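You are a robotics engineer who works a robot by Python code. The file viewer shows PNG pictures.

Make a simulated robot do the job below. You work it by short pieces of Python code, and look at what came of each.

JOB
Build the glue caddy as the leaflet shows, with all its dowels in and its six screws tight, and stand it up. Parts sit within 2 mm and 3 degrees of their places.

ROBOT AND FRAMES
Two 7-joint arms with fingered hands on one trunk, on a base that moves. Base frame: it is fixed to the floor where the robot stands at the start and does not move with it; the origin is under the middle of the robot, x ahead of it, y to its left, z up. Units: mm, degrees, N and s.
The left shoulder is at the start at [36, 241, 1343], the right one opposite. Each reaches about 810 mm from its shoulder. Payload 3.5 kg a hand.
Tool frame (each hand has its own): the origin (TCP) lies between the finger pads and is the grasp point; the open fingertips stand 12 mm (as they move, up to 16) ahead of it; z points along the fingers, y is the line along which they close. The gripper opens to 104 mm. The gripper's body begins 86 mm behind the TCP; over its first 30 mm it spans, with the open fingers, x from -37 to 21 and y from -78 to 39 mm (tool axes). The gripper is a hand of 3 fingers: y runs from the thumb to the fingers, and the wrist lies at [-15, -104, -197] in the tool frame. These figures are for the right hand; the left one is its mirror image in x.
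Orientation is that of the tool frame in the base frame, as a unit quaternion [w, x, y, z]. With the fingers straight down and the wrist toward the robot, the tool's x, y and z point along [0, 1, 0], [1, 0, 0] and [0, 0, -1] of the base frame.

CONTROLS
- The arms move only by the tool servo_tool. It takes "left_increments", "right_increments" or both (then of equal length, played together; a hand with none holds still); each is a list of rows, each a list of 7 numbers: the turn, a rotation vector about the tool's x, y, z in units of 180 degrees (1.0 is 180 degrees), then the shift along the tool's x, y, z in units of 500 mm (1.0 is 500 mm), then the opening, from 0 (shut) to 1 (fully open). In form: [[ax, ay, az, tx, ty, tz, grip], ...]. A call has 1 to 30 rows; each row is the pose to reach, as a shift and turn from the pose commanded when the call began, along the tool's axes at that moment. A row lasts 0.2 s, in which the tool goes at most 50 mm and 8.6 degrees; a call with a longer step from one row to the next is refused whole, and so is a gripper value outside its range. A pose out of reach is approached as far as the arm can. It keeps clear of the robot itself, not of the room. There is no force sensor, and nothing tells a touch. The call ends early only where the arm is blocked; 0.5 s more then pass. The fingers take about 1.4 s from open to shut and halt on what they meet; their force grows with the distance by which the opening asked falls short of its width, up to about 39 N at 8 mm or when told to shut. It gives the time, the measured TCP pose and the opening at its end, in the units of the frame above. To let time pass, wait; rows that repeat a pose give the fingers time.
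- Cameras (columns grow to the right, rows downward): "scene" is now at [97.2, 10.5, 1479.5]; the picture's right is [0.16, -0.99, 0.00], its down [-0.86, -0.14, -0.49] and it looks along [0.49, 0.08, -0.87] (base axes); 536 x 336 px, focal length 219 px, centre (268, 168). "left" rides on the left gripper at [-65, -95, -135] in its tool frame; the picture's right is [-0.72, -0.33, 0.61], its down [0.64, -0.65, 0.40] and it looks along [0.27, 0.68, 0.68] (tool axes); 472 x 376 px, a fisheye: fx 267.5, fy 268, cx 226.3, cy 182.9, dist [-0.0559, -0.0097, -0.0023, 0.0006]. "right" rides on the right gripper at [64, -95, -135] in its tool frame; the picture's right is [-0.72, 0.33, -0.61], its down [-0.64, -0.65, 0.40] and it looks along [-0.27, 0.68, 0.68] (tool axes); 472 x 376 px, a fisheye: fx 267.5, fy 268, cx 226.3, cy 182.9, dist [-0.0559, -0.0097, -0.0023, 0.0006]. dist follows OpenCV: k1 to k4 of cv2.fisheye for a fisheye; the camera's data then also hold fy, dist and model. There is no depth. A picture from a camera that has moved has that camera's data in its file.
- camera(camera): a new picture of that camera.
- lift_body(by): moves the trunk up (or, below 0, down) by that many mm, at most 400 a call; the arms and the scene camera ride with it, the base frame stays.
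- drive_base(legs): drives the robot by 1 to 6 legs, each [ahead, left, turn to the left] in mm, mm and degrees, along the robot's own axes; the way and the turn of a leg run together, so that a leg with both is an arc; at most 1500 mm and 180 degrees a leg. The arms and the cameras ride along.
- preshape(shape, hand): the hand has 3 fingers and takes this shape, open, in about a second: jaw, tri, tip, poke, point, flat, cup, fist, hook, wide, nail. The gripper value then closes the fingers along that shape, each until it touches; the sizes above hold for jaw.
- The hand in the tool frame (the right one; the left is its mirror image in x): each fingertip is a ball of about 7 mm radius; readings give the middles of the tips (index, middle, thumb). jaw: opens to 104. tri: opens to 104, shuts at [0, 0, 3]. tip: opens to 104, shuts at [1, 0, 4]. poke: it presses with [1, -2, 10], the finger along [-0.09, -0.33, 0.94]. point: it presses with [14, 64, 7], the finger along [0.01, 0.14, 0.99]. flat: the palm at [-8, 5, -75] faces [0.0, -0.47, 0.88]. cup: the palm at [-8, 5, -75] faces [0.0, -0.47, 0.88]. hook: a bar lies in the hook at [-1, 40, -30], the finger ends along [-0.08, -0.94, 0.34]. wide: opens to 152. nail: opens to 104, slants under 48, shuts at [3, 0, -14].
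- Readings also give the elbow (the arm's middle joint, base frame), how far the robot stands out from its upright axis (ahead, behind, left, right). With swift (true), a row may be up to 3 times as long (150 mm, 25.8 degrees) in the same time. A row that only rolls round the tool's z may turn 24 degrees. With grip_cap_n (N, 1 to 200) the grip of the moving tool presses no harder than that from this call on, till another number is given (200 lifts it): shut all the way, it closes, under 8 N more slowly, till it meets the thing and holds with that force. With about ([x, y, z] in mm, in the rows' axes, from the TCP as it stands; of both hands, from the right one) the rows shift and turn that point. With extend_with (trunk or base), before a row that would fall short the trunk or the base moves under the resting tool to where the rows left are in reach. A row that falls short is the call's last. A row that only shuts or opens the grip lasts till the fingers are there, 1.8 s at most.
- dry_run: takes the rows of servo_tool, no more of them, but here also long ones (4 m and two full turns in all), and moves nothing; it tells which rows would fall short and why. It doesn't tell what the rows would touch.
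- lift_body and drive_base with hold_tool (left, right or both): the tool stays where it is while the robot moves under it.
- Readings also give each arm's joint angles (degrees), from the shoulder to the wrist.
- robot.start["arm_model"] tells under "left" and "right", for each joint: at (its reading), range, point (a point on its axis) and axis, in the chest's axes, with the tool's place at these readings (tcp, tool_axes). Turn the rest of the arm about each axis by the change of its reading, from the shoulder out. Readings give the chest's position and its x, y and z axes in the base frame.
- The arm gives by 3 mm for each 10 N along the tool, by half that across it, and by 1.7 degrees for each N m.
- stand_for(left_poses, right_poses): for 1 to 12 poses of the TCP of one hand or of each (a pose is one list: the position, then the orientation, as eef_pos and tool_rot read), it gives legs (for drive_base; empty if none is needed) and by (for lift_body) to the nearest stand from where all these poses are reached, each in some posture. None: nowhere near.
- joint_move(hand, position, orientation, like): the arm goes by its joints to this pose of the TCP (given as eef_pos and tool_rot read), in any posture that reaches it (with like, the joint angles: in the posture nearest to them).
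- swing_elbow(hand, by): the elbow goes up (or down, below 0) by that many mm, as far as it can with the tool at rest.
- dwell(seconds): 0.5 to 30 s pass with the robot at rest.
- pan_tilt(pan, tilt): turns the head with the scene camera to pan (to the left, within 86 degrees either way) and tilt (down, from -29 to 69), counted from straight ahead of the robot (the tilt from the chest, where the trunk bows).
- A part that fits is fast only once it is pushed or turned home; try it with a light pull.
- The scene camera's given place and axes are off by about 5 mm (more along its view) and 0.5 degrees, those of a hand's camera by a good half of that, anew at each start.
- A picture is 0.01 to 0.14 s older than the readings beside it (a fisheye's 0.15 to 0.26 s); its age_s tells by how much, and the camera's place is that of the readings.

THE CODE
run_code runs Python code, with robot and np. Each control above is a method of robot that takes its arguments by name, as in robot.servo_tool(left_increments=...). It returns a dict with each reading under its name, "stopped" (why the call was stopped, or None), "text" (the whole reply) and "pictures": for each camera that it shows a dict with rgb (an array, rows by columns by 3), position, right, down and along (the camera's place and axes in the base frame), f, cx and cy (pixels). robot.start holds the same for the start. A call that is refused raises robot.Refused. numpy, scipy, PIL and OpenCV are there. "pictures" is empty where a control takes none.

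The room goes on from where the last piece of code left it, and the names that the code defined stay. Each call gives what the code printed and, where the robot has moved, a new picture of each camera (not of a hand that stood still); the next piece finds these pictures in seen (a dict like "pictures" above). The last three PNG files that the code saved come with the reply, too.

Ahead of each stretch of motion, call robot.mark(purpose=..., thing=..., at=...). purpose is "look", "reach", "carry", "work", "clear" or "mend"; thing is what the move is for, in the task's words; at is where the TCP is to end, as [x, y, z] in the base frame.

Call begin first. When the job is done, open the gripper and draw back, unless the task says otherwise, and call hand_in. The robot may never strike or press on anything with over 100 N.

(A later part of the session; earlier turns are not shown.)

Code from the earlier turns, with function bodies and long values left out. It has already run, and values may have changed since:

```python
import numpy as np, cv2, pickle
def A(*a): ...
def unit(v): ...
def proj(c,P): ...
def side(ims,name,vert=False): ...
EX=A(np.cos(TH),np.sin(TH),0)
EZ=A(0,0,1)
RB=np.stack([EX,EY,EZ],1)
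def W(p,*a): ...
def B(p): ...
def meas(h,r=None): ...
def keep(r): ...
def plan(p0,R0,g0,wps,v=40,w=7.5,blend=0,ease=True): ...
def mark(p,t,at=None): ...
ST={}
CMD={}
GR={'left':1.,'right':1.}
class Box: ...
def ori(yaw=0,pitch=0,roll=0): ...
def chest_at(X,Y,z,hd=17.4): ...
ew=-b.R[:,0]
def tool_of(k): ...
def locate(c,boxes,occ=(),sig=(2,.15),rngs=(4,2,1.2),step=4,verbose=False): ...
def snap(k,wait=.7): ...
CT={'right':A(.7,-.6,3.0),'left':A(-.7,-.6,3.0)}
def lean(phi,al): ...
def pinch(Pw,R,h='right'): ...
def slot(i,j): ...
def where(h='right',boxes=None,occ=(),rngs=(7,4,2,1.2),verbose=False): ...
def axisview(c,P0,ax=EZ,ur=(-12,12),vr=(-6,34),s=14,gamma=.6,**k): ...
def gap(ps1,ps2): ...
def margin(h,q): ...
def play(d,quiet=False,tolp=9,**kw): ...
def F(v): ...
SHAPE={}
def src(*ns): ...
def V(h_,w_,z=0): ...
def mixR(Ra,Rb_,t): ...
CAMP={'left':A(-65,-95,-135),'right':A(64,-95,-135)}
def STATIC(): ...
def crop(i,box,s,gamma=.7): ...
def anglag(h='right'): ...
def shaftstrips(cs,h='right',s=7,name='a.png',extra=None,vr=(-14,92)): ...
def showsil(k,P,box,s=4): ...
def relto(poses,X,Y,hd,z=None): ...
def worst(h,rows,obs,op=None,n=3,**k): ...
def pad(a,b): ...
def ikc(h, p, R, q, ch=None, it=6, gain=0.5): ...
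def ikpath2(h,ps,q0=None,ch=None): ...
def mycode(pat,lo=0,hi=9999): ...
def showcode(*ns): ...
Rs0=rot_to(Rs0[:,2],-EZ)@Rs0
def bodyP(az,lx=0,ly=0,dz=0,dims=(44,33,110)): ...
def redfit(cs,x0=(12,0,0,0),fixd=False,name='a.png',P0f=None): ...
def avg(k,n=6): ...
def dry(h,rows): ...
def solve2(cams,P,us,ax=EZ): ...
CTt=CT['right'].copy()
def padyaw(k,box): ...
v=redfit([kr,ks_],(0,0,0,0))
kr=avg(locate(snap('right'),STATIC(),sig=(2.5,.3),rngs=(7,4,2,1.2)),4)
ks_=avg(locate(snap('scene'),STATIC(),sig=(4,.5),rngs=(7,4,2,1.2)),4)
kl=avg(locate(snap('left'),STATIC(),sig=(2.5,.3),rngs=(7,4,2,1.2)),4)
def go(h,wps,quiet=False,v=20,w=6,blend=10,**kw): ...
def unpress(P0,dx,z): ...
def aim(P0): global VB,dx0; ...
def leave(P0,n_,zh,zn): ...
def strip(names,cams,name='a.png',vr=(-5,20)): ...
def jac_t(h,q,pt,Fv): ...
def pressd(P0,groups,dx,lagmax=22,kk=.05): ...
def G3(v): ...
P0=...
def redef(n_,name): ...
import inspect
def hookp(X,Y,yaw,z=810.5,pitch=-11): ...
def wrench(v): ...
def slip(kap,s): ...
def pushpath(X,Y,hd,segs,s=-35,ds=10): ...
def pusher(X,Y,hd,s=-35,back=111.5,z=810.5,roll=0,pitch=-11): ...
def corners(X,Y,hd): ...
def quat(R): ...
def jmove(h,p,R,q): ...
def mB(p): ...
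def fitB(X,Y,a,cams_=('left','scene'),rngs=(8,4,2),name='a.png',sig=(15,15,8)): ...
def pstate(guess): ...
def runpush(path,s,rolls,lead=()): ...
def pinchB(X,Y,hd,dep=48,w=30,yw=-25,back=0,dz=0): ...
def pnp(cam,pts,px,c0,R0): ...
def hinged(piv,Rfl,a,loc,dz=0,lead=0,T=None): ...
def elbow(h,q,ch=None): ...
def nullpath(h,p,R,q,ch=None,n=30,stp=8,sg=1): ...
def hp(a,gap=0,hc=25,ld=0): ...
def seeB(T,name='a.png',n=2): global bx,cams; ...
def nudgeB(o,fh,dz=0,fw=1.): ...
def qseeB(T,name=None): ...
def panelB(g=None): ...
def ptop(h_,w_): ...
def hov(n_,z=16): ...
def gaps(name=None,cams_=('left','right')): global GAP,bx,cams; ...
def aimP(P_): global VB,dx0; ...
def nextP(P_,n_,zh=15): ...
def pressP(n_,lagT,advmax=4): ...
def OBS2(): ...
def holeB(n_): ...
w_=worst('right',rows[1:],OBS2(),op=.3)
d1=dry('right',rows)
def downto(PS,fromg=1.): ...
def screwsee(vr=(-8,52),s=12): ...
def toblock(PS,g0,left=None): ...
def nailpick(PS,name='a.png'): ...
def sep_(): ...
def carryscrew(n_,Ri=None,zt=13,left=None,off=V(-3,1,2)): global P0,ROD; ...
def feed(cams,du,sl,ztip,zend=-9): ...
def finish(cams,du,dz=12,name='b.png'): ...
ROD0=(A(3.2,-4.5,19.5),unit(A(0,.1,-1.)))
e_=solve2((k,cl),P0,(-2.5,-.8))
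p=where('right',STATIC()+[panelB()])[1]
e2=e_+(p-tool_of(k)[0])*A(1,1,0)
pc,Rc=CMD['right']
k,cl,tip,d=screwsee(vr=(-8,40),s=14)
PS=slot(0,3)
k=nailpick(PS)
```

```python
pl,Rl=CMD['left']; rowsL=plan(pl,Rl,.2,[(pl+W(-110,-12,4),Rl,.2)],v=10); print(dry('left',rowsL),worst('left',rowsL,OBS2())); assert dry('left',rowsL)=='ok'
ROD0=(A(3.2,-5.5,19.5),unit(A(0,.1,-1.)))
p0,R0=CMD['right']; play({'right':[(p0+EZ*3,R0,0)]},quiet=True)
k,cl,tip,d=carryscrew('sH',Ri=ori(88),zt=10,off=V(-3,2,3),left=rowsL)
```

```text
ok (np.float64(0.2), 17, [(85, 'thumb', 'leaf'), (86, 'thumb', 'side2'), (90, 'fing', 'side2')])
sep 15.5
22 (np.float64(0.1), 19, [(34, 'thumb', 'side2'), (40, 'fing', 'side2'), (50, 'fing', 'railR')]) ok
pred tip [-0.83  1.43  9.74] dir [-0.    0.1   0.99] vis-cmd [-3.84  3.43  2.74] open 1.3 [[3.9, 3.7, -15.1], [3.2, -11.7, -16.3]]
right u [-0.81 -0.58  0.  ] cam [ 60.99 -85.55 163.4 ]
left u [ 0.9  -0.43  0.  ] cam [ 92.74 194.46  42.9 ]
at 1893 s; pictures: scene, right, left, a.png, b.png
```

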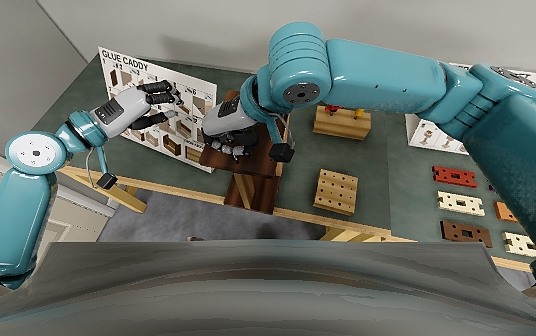

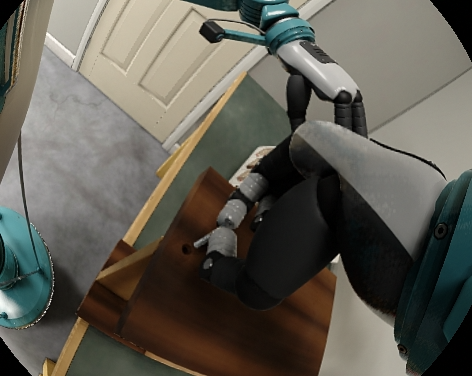

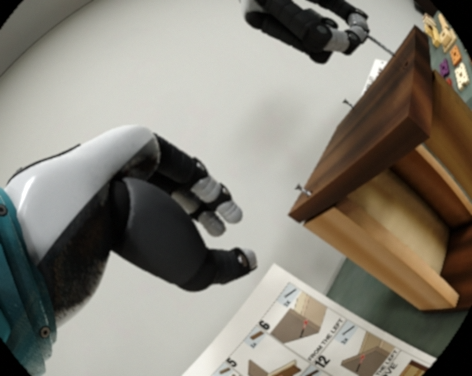

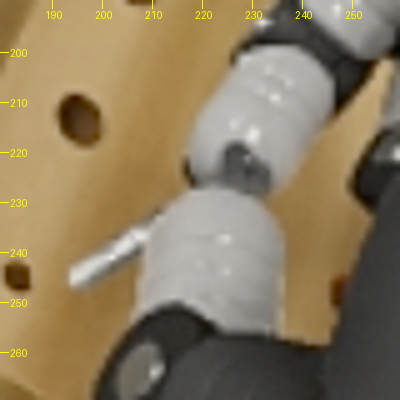

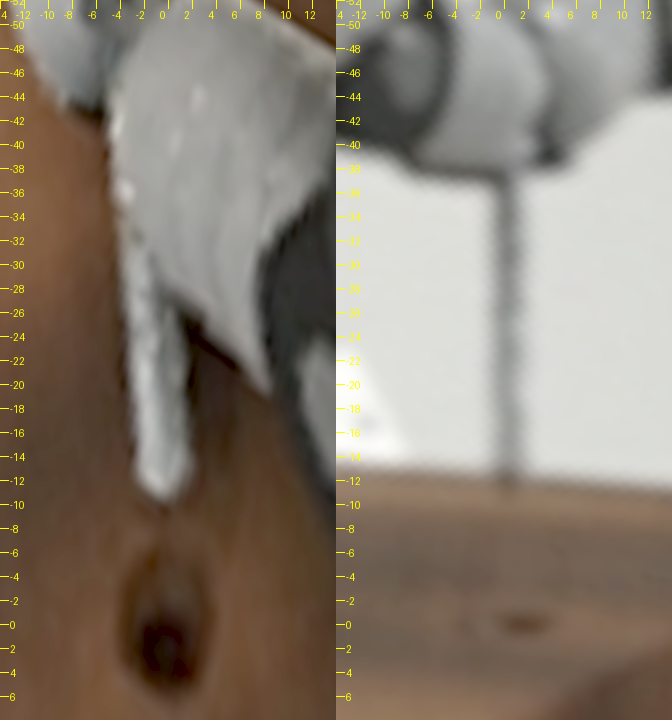

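```python
s_=feed((k,cl),(-.2,0.),(-.04,0.),10.3,zend=-8); k,cl,tip,d=screwsee(vr=(-8,40),s=14)
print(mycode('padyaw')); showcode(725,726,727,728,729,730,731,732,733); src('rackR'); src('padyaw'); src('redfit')
```

```text
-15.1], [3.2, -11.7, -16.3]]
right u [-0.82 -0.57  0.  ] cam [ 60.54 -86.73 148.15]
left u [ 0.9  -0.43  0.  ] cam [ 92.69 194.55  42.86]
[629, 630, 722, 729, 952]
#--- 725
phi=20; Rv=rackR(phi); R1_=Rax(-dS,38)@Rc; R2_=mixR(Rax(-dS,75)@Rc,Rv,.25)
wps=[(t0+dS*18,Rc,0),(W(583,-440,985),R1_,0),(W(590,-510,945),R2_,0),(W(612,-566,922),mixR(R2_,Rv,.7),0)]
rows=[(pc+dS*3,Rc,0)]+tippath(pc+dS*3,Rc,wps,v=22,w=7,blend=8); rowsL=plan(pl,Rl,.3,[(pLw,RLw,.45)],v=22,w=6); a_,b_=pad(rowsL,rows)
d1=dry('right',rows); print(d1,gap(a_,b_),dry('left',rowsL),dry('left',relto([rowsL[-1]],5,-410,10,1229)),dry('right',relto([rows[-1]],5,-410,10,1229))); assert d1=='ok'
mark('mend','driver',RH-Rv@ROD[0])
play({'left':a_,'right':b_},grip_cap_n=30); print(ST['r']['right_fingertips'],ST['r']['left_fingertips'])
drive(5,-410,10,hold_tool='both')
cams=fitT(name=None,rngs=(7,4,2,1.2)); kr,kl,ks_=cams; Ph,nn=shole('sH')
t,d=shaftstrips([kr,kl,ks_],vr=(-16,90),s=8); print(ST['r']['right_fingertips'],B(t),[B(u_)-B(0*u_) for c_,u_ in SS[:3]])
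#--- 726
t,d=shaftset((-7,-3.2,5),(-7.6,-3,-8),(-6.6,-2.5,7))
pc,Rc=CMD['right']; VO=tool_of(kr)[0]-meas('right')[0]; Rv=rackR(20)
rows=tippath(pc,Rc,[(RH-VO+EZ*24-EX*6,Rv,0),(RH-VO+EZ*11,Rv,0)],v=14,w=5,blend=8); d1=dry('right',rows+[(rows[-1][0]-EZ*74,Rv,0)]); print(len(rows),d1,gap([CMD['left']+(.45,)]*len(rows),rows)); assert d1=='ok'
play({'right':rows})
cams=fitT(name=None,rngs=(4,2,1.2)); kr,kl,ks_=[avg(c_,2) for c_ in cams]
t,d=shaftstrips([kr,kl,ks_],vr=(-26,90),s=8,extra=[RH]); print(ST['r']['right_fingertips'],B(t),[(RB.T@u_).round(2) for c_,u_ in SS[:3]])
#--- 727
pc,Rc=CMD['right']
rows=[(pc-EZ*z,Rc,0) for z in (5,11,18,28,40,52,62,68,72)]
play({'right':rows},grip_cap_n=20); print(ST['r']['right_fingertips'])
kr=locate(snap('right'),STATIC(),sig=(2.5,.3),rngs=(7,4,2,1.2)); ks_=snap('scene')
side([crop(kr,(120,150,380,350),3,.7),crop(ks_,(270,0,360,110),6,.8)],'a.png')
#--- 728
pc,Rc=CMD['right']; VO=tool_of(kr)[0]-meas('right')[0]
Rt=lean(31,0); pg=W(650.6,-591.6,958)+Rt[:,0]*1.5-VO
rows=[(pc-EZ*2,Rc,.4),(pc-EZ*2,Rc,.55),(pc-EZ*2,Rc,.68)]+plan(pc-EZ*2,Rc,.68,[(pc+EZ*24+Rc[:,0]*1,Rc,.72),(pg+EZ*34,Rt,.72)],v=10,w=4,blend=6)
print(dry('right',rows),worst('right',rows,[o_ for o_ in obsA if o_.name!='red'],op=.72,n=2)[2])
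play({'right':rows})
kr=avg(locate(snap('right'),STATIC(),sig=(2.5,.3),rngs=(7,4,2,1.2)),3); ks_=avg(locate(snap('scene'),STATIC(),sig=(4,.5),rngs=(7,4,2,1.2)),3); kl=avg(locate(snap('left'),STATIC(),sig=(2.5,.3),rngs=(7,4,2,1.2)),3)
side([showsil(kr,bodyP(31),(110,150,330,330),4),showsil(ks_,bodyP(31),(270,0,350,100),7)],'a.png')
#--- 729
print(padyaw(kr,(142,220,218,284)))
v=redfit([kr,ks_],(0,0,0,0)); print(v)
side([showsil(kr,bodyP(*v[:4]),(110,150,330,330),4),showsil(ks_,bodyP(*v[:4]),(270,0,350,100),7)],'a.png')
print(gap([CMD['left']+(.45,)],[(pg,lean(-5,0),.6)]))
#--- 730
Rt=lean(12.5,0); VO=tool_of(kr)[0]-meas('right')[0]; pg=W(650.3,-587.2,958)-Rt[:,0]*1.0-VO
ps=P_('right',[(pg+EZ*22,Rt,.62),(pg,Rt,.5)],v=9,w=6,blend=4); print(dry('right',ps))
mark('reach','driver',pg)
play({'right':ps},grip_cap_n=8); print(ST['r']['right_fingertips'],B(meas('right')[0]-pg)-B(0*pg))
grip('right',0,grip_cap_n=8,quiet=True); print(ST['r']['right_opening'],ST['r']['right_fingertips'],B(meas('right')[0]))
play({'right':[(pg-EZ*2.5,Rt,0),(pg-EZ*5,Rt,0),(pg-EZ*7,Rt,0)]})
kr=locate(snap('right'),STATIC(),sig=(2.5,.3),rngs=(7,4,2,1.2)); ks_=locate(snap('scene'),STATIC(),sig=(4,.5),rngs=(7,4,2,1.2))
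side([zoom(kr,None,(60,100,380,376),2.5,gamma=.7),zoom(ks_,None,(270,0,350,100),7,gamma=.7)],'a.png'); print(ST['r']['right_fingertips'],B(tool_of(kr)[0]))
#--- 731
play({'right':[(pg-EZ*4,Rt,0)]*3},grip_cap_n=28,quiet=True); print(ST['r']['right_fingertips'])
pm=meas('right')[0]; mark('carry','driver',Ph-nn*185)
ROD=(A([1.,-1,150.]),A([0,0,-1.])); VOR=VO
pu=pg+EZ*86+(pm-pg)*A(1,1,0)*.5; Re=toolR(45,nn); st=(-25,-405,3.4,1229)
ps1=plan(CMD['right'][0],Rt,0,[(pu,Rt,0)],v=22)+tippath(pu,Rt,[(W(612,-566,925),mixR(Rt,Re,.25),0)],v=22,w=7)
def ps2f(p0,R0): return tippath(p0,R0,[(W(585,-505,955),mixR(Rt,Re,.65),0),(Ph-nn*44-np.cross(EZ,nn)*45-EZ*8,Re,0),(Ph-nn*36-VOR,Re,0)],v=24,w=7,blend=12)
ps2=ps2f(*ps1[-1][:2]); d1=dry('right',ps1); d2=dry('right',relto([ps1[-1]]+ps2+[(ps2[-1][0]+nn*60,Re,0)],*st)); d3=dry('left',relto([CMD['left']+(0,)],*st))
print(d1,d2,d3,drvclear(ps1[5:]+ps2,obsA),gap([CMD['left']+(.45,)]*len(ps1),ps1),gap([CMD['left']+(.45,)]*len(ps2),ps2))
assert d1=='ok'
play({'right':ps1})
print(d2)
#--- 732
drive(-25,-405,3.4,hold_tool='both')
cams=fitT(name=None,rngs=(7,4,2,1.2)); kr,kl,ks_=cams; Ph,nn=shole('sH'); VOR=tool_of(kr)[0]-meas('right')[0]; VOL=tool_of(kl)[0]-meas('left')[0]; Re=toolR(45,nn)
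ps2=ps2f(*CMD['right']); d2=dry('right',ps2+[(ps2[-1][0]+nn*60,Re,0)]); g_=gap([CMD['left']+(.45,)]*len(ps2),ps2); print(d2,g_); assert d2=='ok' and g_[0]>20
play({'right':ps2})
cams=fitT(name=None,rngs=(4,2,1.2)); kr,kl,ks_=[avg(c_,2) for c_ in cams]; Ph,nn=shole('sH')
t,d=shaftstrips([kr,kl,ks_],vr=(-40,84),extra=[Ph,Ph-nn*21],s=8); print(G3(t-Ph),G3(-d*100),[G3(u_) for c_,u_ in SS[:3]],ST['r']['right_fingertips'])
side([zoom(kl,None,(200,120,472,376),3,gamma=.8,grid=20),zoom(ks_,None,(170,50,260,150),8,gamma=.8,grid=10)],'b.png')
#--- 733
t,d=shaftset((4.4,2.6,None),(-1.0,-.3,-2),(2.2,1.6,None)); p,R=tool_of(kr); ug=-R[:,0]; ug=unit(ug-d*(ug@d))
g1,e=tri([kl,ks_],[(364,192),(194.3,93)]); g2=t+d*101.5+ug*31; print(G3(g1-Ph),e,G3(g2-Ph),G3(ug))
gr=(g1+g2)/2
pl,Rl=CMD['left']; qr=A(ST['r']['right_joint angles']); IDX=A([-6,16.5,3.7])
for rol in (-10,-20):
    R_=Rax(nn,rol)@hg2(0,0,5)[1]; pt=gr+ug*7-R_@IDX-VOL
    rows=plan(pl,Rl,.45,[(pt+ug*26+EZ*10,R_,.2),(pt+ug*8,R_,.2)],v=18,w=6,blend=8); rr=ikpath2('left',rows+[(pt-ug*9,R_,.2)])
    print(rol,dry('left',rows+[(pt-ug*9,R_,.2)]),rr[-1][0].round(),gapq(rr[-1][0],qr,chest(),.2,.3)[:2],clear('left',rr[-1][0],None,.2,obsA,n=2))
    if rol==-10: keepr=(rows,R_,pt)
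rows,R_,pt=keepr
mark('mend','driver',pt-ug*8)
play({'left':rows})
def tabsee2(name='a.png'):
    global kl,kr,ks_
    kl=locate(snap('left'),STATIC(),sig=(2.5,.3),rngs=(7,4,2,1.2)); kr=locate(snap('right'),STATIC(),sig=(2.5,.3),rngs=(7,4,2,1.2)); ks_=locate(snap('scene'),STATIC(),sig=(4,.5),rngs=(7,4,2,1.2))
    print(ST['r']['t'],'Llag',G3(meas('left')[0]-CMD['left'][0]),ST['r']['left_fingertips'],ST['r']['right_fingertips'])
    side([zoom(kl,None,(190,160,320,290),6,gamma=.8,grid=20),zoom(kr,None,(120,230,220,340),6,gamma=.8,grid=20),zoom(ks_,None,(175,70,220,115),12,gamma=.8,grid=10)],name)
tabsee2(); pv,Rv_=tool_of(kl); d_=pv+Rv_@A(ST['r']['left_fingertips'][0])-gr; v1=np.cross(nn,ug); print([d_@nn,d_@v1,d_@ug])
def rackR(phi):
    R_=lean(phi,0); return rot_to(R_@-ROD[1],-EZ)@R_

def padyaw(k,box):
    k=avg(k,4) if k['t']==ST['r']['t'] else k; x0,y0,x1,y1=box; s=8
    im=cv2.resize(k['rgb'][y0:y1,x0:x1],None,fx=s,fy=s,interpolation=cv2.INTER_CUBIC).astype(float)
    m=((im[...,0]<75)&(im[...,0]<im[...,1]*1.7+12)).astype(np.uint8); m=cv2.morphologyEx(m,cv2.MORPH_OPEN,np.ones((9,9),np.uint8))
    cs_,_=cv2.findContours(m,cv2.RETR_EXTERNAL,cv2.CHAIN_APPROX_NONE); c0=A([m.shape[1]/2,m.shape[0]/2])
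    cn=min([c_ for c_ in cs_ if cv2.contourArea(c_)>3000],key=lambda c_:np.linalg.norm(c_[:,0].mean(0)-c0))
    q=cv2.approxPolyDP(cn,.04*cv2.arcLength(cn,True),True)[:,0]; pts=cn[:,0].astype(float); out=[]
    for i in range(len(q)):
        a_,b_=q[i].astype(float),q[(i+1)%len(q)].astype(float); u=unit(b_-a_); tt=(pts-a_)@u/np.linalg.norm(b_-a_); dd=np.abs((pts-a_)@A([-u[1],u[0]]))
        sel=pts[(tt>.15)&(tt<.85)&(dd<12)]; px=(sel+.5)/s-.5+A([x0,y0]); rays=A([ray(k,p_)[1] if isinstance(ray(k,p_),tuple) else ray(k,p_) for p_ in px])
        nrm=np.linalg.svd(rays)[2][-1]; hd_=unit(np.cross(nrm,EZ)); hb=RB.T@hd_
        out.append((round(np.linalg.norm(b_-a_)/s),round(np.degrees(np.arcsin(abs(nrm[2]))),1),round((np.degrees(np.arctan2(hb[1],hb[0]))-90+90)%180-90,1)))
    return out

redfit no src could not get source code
at 1895 s; pictures: scene, right, b.png
```

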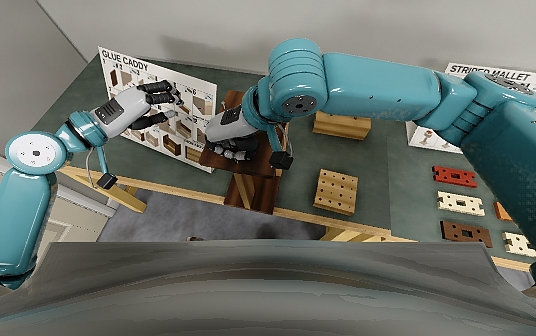

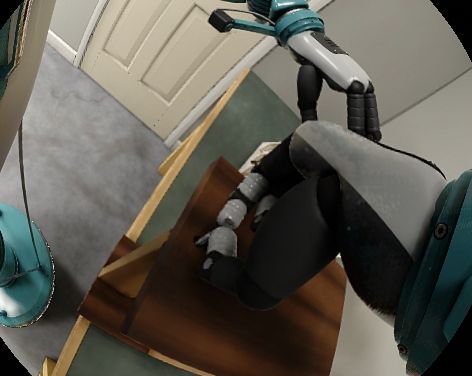

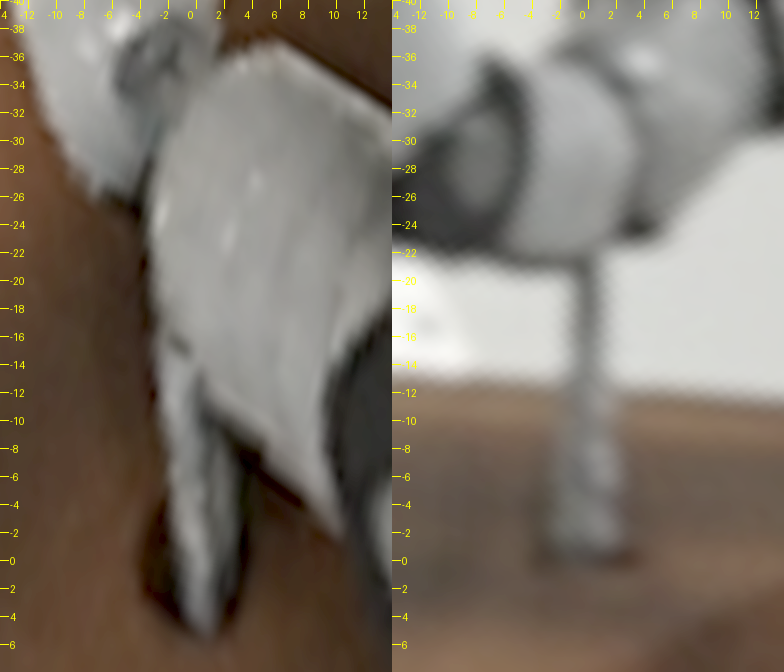

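```python
finish((k,cl),(-2.,0.),dz=13.5)
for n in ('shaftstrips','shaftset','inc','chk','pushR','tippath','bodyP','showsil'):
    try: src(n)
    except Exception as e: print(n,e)
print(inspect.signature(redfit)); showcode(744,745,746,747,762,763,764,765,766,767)
```

```text
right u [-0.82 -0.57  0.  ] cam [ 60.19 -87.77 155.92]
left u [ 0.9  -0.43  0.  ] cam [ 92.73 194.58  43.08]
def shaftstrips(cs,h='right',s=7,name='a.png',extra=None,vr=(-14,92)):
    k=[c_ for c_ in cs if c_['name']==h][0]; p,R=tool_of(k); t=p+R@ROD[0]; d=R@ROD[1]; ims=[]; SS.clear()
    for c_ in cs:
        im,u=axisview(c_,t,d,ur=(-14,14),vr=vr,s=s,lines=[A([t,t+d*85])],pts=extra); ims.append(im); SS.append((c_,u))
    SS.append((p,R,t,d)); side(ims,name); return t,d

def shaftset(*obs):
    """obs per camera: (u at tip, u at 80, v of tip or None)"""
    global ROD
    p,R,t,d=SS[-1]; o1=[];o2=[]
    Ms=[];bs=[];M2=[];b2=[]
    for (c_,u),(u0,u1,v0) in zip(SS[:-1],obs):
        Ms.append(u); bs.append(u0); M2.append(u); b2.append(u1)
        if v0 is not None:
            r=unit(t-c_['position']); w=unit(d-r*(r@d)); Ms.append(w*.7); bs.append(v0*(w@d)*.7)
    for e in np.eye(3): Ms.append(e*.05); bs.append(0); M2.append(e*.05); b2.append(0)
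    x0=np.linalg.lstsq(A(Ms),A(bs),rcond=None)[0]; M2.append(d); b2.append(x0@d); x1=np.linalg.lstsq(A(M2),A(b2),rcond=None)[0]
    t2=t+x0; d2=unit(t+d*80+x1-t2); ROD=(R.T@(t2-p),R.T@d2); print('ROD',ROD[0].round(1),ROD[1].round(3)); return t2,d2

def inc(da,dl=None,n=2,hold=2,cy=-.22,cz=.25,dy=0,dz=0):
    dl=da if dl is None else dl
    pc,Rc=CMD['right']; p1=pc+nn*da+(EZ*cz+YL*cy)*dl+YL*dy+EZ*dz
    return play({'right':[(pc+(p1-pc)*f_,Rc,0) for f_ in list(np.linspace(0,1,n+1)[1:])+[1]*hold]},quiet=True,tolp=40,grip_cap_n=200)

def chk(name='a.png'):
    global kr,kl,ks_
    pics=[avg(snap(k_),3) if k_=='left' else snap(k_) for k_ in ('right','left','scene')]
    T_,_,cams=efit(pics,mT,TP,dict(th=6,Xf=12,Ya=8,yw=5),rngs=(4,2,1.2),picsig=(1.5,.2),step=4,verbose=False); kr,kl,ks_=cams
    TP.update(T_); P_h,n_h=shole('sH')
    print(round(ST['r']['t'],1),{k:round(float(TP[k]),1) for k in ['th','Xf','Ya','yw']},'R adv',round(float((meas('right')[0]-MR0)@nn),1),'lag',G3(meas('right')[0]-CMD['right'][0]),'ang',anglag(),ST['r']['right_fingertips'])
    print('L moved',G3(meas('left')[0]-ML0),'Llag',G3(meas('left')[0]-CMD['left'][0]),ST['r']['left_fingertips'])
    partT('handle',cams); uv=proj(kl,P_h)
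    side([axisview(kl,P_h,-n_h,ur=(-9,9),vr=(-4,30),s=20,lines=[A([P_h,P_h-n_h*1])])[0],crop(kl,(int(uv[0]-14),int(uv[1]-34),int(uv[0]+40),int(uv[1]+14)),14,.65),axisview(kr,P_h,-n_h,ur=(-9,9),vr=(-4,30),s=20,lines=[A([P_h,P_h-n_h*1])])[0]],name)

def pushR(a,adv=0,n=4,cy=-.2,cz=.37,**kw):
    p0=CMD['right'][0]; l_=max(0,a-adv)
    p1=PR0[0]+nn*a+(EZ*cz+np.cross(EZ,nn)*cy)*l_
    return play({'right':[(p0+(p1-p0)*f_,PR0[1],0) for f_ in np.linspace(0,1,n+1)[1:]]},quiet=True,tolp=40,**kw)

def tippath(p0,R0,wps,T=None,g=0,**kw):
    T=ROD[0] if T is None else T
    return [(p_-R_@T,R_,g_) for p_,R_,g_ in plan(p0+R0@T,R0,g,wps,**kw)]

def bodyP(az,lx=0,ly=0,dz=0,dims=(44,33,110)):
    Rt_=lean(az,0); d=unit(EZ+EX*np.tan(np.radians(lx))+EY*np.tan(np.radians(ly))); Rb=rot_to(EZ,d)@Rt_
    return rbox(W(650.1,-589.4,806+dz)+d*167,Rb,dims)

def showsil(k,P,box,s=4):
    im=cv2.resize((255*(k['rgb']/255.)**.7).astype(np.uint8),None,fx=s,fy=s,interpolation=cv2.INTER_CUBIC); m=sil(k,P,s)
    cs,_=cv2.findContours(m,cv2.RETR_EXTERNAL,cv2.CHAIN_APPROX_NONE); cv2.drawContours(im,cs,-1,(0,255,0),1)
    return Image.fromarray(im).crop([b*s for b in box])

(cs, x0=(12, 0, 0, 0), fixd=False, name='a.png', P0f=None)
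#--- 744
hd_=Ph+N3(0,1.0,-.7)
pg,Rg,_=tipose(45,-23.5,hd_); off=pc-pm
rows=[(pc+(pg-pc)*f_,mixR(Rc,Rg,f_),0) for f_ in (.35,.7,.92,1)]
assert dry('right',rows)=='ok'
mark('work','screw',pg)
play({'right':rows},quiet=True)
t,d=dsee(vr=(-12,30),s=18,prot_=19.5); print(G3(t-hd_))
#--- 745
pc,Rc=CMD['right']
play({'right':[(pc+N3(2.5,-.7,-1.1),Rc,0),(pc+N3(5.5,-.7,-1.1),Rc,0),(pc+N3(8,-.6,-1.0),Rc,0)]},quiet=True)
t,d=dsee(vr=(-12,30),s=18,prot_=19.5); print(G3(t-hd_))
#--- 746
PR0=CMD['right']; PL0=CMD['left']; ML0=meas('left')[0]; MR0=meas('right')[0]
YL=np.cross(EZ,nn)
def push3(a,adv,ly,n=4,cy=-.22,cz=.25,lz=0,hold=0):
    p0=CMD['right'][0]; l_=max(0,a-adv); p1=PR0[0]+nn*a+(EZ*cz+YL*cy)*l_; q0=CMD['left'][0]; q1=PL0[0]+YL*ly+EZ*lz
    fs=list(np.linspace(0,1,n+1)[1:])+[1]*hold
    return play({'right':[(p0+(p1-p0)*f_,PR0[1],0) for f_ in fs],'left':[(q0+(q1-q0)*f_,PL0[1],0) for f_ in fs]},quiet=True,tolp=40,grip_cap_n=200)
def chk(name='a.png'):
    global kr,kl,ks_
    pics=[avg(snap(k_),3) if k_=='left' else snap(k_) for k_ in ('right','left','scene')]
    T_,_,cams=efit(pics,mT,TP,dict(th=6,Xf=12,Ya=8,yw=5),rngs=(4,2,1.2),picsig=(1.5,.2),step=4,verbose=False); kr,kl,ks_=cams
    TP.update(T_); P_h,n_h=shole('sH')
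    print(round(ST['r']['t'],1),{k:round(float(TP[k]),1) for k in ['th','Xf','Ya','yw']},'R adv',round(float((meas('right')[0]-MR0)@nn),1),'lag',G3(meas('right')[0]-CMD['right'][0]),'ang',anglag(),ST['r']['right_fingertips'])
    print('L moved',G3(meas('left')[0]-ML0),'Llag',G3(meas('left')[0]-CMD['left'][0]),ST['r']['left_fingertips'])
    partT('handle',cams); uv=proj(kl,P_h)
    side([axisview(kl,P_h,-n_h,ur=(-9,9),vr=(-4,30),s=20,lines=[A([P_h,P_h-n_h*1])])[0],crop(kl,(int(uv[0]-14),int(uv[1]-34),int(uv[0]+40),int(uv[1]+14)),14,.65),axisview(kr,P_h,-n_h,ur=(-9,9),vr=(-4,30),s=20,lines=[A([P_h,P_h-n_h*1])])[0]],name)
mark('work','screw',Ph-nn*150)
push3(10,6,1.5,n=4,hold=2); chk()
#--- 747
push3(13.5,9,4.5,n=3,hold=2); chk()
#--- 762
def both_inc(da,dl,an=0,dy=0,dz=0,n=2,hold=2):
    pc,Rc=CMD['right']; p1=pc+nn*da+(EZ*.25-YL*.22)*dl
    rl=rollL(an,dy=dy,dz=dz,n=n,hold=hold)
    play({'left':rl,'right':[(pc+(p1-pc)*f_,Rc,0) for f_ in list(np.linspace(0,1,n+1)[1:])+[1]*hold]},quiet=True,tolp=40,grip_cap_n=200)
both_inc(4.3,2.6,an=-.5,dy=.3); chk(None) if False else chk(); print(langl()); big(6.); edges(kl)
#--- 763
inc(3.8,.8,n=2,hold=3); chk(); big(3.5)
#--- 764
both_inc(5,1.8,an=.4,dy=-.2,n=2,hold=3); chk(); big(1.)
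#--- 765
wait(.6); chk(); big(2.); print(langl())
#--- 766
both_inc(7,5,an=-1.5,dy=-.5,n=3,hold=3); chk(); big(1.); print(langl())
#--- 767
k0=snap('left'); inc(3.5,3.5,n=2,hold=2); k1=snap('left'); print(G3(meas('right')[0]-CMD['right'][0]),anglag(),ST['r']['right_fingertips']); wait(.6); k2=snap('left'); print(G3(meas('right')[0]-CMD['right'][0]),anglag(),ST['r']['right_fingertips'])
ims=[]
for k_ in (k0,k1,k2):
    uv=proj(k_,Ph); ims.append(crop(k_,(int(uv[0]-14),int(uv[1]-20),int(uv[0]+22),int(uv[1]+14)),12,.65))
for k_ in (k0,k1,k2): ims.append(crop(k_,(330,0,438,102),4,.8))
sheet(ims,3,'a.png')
at 1899 s; pictures: scene, right, b.png
```

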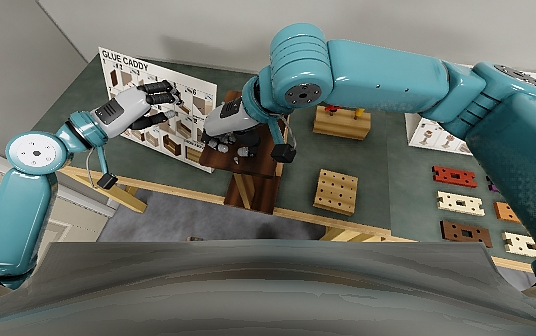

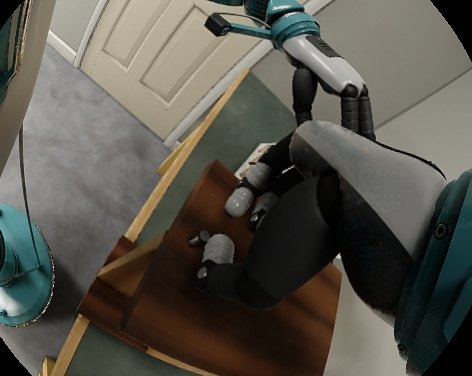

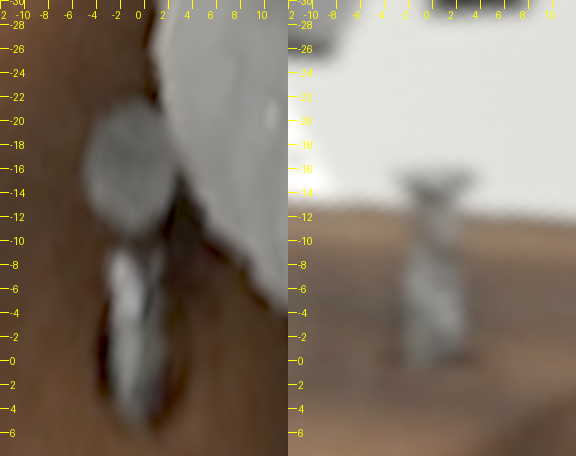

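```python
RODD=(A(0,-1,150.),A(0,0,-1.)); q0=A(ST['r']['right_joint angles']); b_=B(A(*ST['r']['robot x, y, heading'][:2],0)); hd_=ST['r']['robot x, y, heading'][2]
for z in (1342,1430,1500):
    c_=chest_at(b_[0],b_[1],z,hd_)
    for yw in (50,70,90):
        out=[]
        for n_ in ('sL','sR','sH'):
            p_=holeB(n_)+EZ*20-ori(yw)@RODD[0]; q,ep,ea=ikc('right',p_,ori(yw),q0,c_,it=10); out.append((round(margin('right',q)),round(ep),int(q[3]),int(q[5])))
        print(z,yw,out,dry('right',relto([(holeB(n_)+EZ*dz-ori(yw)@RODD[0],ori(yw),0) for n_ in ('sH','sR','sL') for dz in (40,-22,40)],b_[0],b_[1],hd_,z)))
pr,Rr=CMD['right']; Rt_=lean(20,0); pgD=W(650.3,-588,958)
wps=[(pr+EZ*22,Rr,.18),(W(400,-480,1150),mixR(Rr,Rt_,.3),.18),(W(590,-575,1120),Rt_,.18),(pgD+EZ*100,Rt_,.18)]
rows=plan(pr,Rr,.18,wps,v=38,w=7,blend=25); SCR=[Box('s'+n_,holeB(n_)+EZ*8,RB,(8,8,16)) for n_ in ('sL','sR','sH')]
d1=dry('right',rows+[(pgD-EZ*8,Rt_,.5)]); w_=worst('right',rows[1:],OBS2()+SCR,op=.3); print(len(rows),d1,w_,ikpath2('right',rows+[(pgD,Rt_,.5)])[-1][0].round()); assert d1=='ok' and w_[2][0][0]>12
mark('reach','driver',pgD); play({'right':rows},quiet=True,grip_cap_n=30)
keep(robot.preshape(shape='jaw',hand='right')); GR['right']=1.0; SHAPE['right']='jaw'; CT['right']=CTt
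go('right',[(pgD+EZ*40,Rt_,.72)],v=18)
kr=avg(locate(snap('right'),STATIC()+[panelB()],sig=(2.5,.3),rngs=(7,4,2,1.2)),3); ks_=avg(locate(snap('scene'),STATIC()+[panelB()],sig=(4,.5),rngs=(7,4,2,1.2)),3)
v=redfit([kr,ks_],(20,0,0,0),name=None); print(v)
side([showsil(kr,bodyP(*v[:4]),(110,150,330,330),4),showsil(ks_,bodyP(*v[:4]),(300,50,380,140),8)],'a.png')
```

```text
1342 50 [(28, 0, 85, -73), (32, 0, 112, -74), (22, 0, 121, -84)] ok
1342 70 [(29, 0, 81, -69), (37, 0, 106, -71), (24, 0, 120, -72)] ok
1342 90 [(27, 0, 72, -71), (41, 0, 98, -74), (29, 0, 114, -67)] ok
1430 50 [(28, 0, 87, -69), (30, 0, 114, -71), (19, 0, 124, -81)] ok
1430 70 [(30, 0, 83, -64), (35, 0, 108, -66), (21, 0, 122, -68)] ok
1430 90 [(28, 0, 73, -66), (44, 0, 100, -68), (27, 0, 117, -63)] ok
1500 50 [(28, 0, 86, -67), (31, 0, 113, -68), (20, 0, 123, -79)] ok
1500 70 [(29, 0, 82, -61), (36, 0, 107, -63), (22, 0, 122, -68)] ok
1500 90 [(27, 0, 72, -61), (45, 0, 99, -64), (27, 0, 116, -62)] ok
16 ok (np.float64(0.0), 21, [(6, 'thumb', 'red'), (14, 'fing', 'red'), (51, 'palm', 'red')]) [ 56.  27. -58.  62.  42. -52.  24.]
Traceback (most recent call last):
  File "code954", line 12, in <module>
    d1=dry('right',rows+[(pgD-EZ*8,Rt_,.5)]); w_=worst('right',rows[1:],OBS2()+SCR,op=.3); print(len(rows),d1,w_,ikpath2('right',rows+[(pgD,Rt_,.5)])[-1][0].round()); assert d1=='ok' and w_[2][0][0]>12
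                                                                                                                                                                              ^^^^^^^^^^^^^^^^^^^^^^^^^^^
AssertionError
at 1899 s; pictures: scene
```

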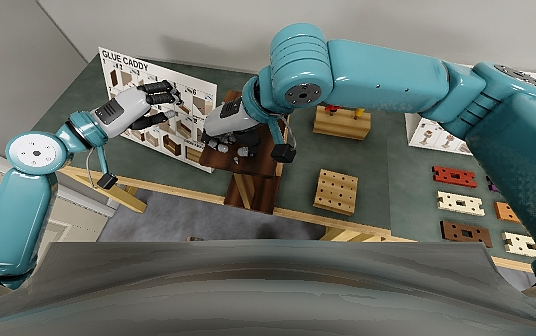

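```python
wps=[(pr+EZ*22,Rr,.18),(W(400,-480,1150),mixR(Rr,Rt_,.3),.18),(W(590,-575,1125),Rt_,.18),(pgD+EZ*120,Rt_,.18)]
rows=plan(pr,Rr,.18,wps,v=38,w=7,blend=25)
d1=dry('right',rows+[(pgD-EZ*8,Rt_,.5)]); w_=worst('right',rows[1:],OBS2()+SCR,op=.3); print(len(rows),d1,w_); assert d1=='ok' and w_[2][0][0]>12
mark('reach','driver',pgD); play({'right':rows},quiet=True,grip_cap_n=30)
keep(robot.preshape(shape='jaw',hand='right')); GR['right']=1.0; SHAPE['right']='jaw'; CT['right']=CTt
go('right',[(pgD+EZ*38,Rt_,.75)],v=20)
kr=avg(locate(snap('right'),STATIC()+[panelB()],sig=(2.5,.3),rngs=(7,4,2,1.2)),3); ks_=avg(locate(snap('scene'),STATIC()+[panelB()],sig=(4,.5),rngs=(7,4,2,1.2)),3)
try: v=redfit([kr,ks_],(20,0,0,0),name='b.png'); print(v)
except Exception as e: print(e); v=(20,0,0,0)
try: print(padyaw(kr,(142,220,218,284)))
except Exception as e: print(e)
side([showsil(kr,bodyP(*v[:4]),(110,150,330,330),4),showsil(ks_,bodyP(*v[:4]),(300,50,380,140),8)],'a.png'); print('vis-meas',B(tool_of(kr)[0]-meas('right')[0]))
```

```text
16 ok (np.float64(0.0), 21, [(26, 'thumb', 'red'), (33, 'fing', 'red'), (53, 'fing', 'ssH')])
right bench [ 651.54 -584.8   999.6 ] off [1.24 3.2  3.6 ] ang [-0.17  0.32  0.14] open 76.2 q [65.6, 31.7, -69.4, 67.4, 49.4, -53.4, 30.2] elbow [ 340. -808. 1228.]
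t 1904.9 robot bench [  -9.05 -500.39] head 29.1 chest z 1342.6 stopped None
az,leanX,leanY,dz,dims [ 24.7   0.3   0.7  -0.1  44.5  35.6 108.8] [104, 31]
[ 24.7    0.29   0.74  -0.1   44.53  35.58 108.79]
[(21, np.float64(17.3), np.float64(24.7)), (46, np.float64(5.4), np.float64(51.7)), (12, np.float64(35.6), np.float64(-44.5)), (32, np.float64(22.1), np.float64(29.0)), (35, np.float64(1.1), np.float64(72.7))]
vis-meas [ 1.05 -0.63  0.19]
at 1905 s; pictures: scene, right, b.png, a.png
```

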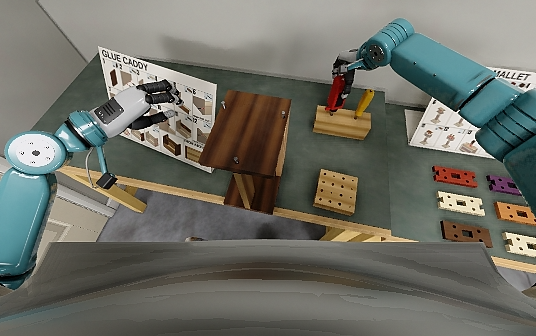

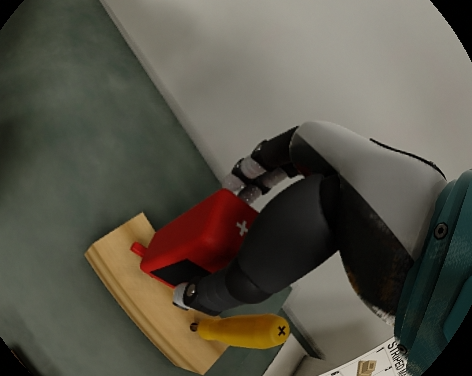

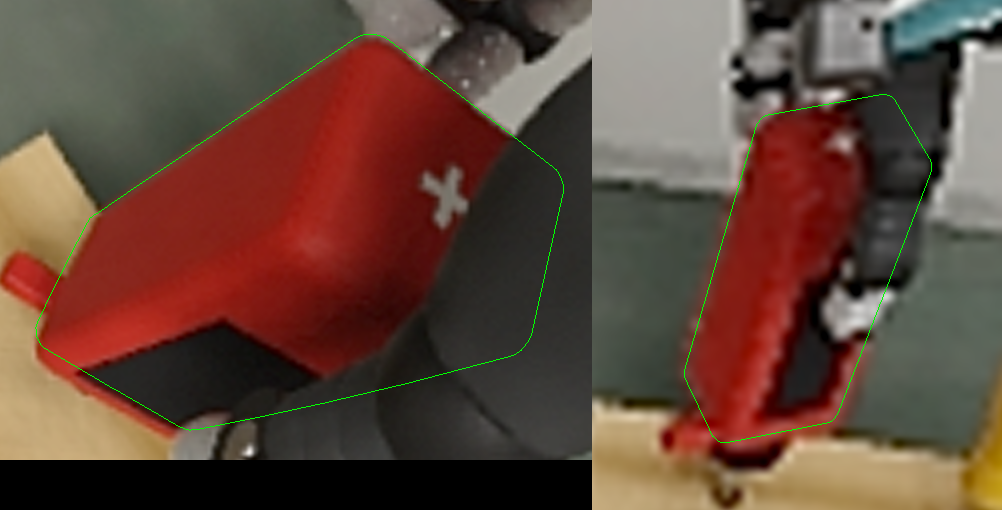

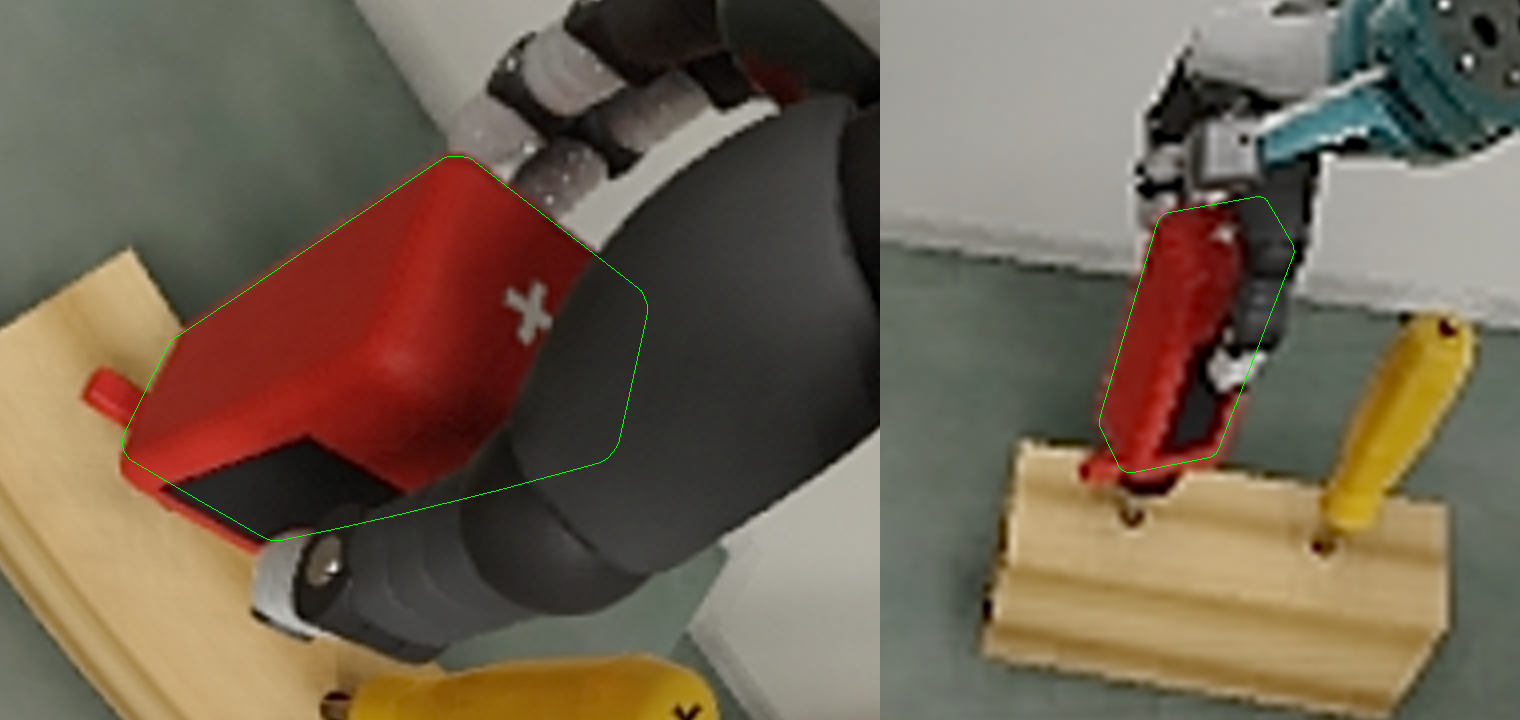

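```python
Rt_=lean(26.5,0); VO=tool_of(kr)[0]-CMD['right'][0]; pg=W(650.9,-587.5,958)-Rt_[:,0]*1.0-VO
ps=plan(*CMD['right'],.75,[(pg+EZ*20,Rt_,.62),(pg,Rt_,.5)],v=9,w=6,blend=4); assert dry('right',ps)=='ok'
mark('reach','driver',pg); play({'right':ps},grip_cap_n=8,quiet=True)
k,p,R=where('right',STATIC()+[panelB()]); e=(p-(pg+VO)); print('err',B(e),R.T@e); pg=pg-e*A(.6,.6,1)
play({'right':[(pg,Rt_,.5)]+[(pg,Rt_,0)]*5},grip_cap_n=8,quiet=True); print(ST['r']['right_opening'],ST['r']['right_fingertips'])
play({'right':[(pg-EZ*2.5,Rt_,0),(pg-EZ*5,Rt_,0),(pg-EZ*7.5,Rt_,0)]},quiet=True); k,p,R=where('right',STATIC()+[panelB()]); print('seated',B(p),B(meas('right')[0]-CMD['right'][0]))
play({'right':[(pg-EZ*4,Rt_,0)]*3},grip_cap_n=28,quiet=True); print(ST['r']['right_opening'],ST['r']['right_fingertips'])
ROD=(A([1.,-1,150.]),A([0,0,-1.])); pm=meas('right')[0]; mark('carry','driver',holeB('sR')+EZ*170)
ps1=plan(CMD['right'][0],Rt_,0,[(pg+EZ*95,Rt_,0)],v=22); play({'right':ps1},quiet=True); print(ST['r']['right_opening'],ST['r']['right_fingertips'])
kr=avg(locate(snap('right'),STATIC()+[panelB()],sig=(2.5,.3),rngs=(7,4,2,1.2)),2); ks_=avg(locate(snap('scene'),STATIC()+[panelB()],sig=(4,.5),rngs=(7,4,2,1.2)),2)
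t,d=shaftstrips([kr,ks_],vr=(-16,90),s=7)
Rd_=ori(75); p0,R0=CMD['right']; pe=holeB('sR')+EZ*30-Rd_@ROD[0]
rowsD=plan(p0,R0,0,[(p0+EZ*150-EX*40,mixR(R0,Rd_,.3),0),(pe+EZ*25+W(50,-50,0),mixR(R0,Rd_,.85),0),(pe,Rd_,0)],v=32,w=6,blend=30)
print(len(rowsD),dry('right',rowsD+[(pe-EZ*50,Rd_,0)]),min(min(o.dist(A([r_[0]+r_[1]@ROD[0]]))[0] for o in OBS2() if o.name not in('red','rack')) for r_ in rowsD))
```

```text
err [ 0.92 -2.55 -2.2 ] [-2.69 -0.29  2.2 ]
36.9 [[6.4, 25.8, 4.2], [-10.4, 24.7, 4.0], [0.8, -27.4, 3.3]]
LAG right [3.11 1.26 9.09] t: 1909.6
seated [ 652.77 -588.35  957.47] [3.11 1.26 9.09]
34.3 [[5.5, 25.5, 4.7], [-10.4, 24.7, 4.0], [1.2, -26.6, 2.6]]
33.1 [[5.5, 25.5, 4.7], [-10.4, 24.7, 4.0], [1.2, -26.6, 2.6]]
16 ok 29.9996885966381
at 1914 s; pictures: scene, right, a.png
```

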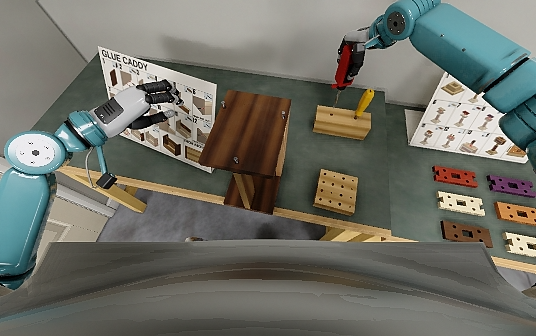

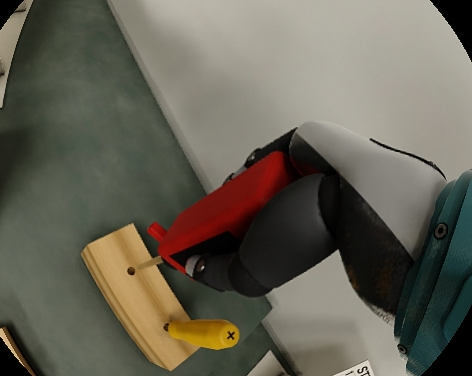

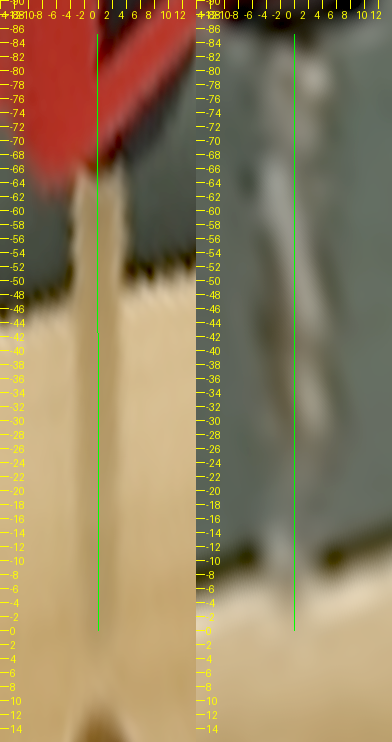

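```python
pl,Rl=CMD['left']; pLR=pl+W(95,-110,12); rowsL=plan(pl,Rl,.2,[(pl+W(40,-20,12),Rl,.2),(pLR,Rl,.2)],v=14,blend=10)
w_=worst('left',rowsL,OBS2()+SCR); print(dry('left',rowsL),w_,gap(rowsL[-1:],[(pe-EZ*35,Rd_,.4)]),B(pLR+Rl@CAMP['left'])); assert dry('left',rowsL)=='ok' and w_[2][0][0]>10
a_,b_=pad(rowsL,rowsD+rowsD[-1:]); mark('carry','driver',pe); play({'left':a_,'right':b_},quiet=True,grip_cap_n=28)
def look(n_,vr=(-6,48),s=14,name='a.png',ur=(-12,12)):
    global kr,kl,ks_,P0
    P0=holeB(n_); bxs=STATIC()+[panelB()]
    kr=avg(locate(snap('right'),bxs,sig=(2.5,.3),rngs=(7,4,2,1.2)),2); kl=avg(locate(snap('left'),bxs,sig=(2.5,.3),rngs=(7,4,2,1.2)),3)
    p,R=tool_of(kr); t=p+R@ROD[0]; d=R@ROD[1]; print('model tip',F(t-P0).round(1),'dir',F(d).round(3),'lag',F(meas('right')[0]-CMD['right'][0]).round(1),'vis-cmd',F(p-CMD['right'][0]).round(1),'ang',anglag('right').round(1),A(ST['r']['right_fingertips'])[:,:2].tolist())
    ims=[]
    for c_ in (kr,kl):
        im,u=axisview(c_,P0,EZ,ur=ur,vr=vr,s=s,pts=[t]); ims.append(im); print('  ',c_['name'],'u',F(u).round(2),'cam',F(c_['position']-P0).round())
    uv=proj(kr,P0+EZ*15); ims.append(crop(kr,(int(uv[0]-16),int(uv[1]-18),int(uv[0]+20),int(uv[1]+14)),18,.7))
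    if name: side(ims,name)
    return t,d
t,d=look('sR',vr=(-6,70),s=10)
```

```text
ok (np.float64(0.2), 18, [(23, 'thumb', 'ssL'), (31, 'cam', 'side2'), (38, 'thumb', 'side2')]) (66, 0, 'fing', 'fing') [ 286.48 -284.5  1143.47]
model tip [-3.6  1.7 34.3] dir [-0.01  0.01  1.  ] lag [-1.7  3.2  4.2] vis-cmd [-4.3  2.7  4.2] ang [-0.3  0.2  0. ] [[5.5, 25.5], [-10.4, 24.7], [-0.3, -26.6]]
   right u [-0.67 -0.74  0.  ] cam [ 79. -71. 319.]
   left u [ 0.75 -0.66  0.  ] cam [134. 154.  55.]
at 1918 s; pictures: scene, right, left, a.png
```

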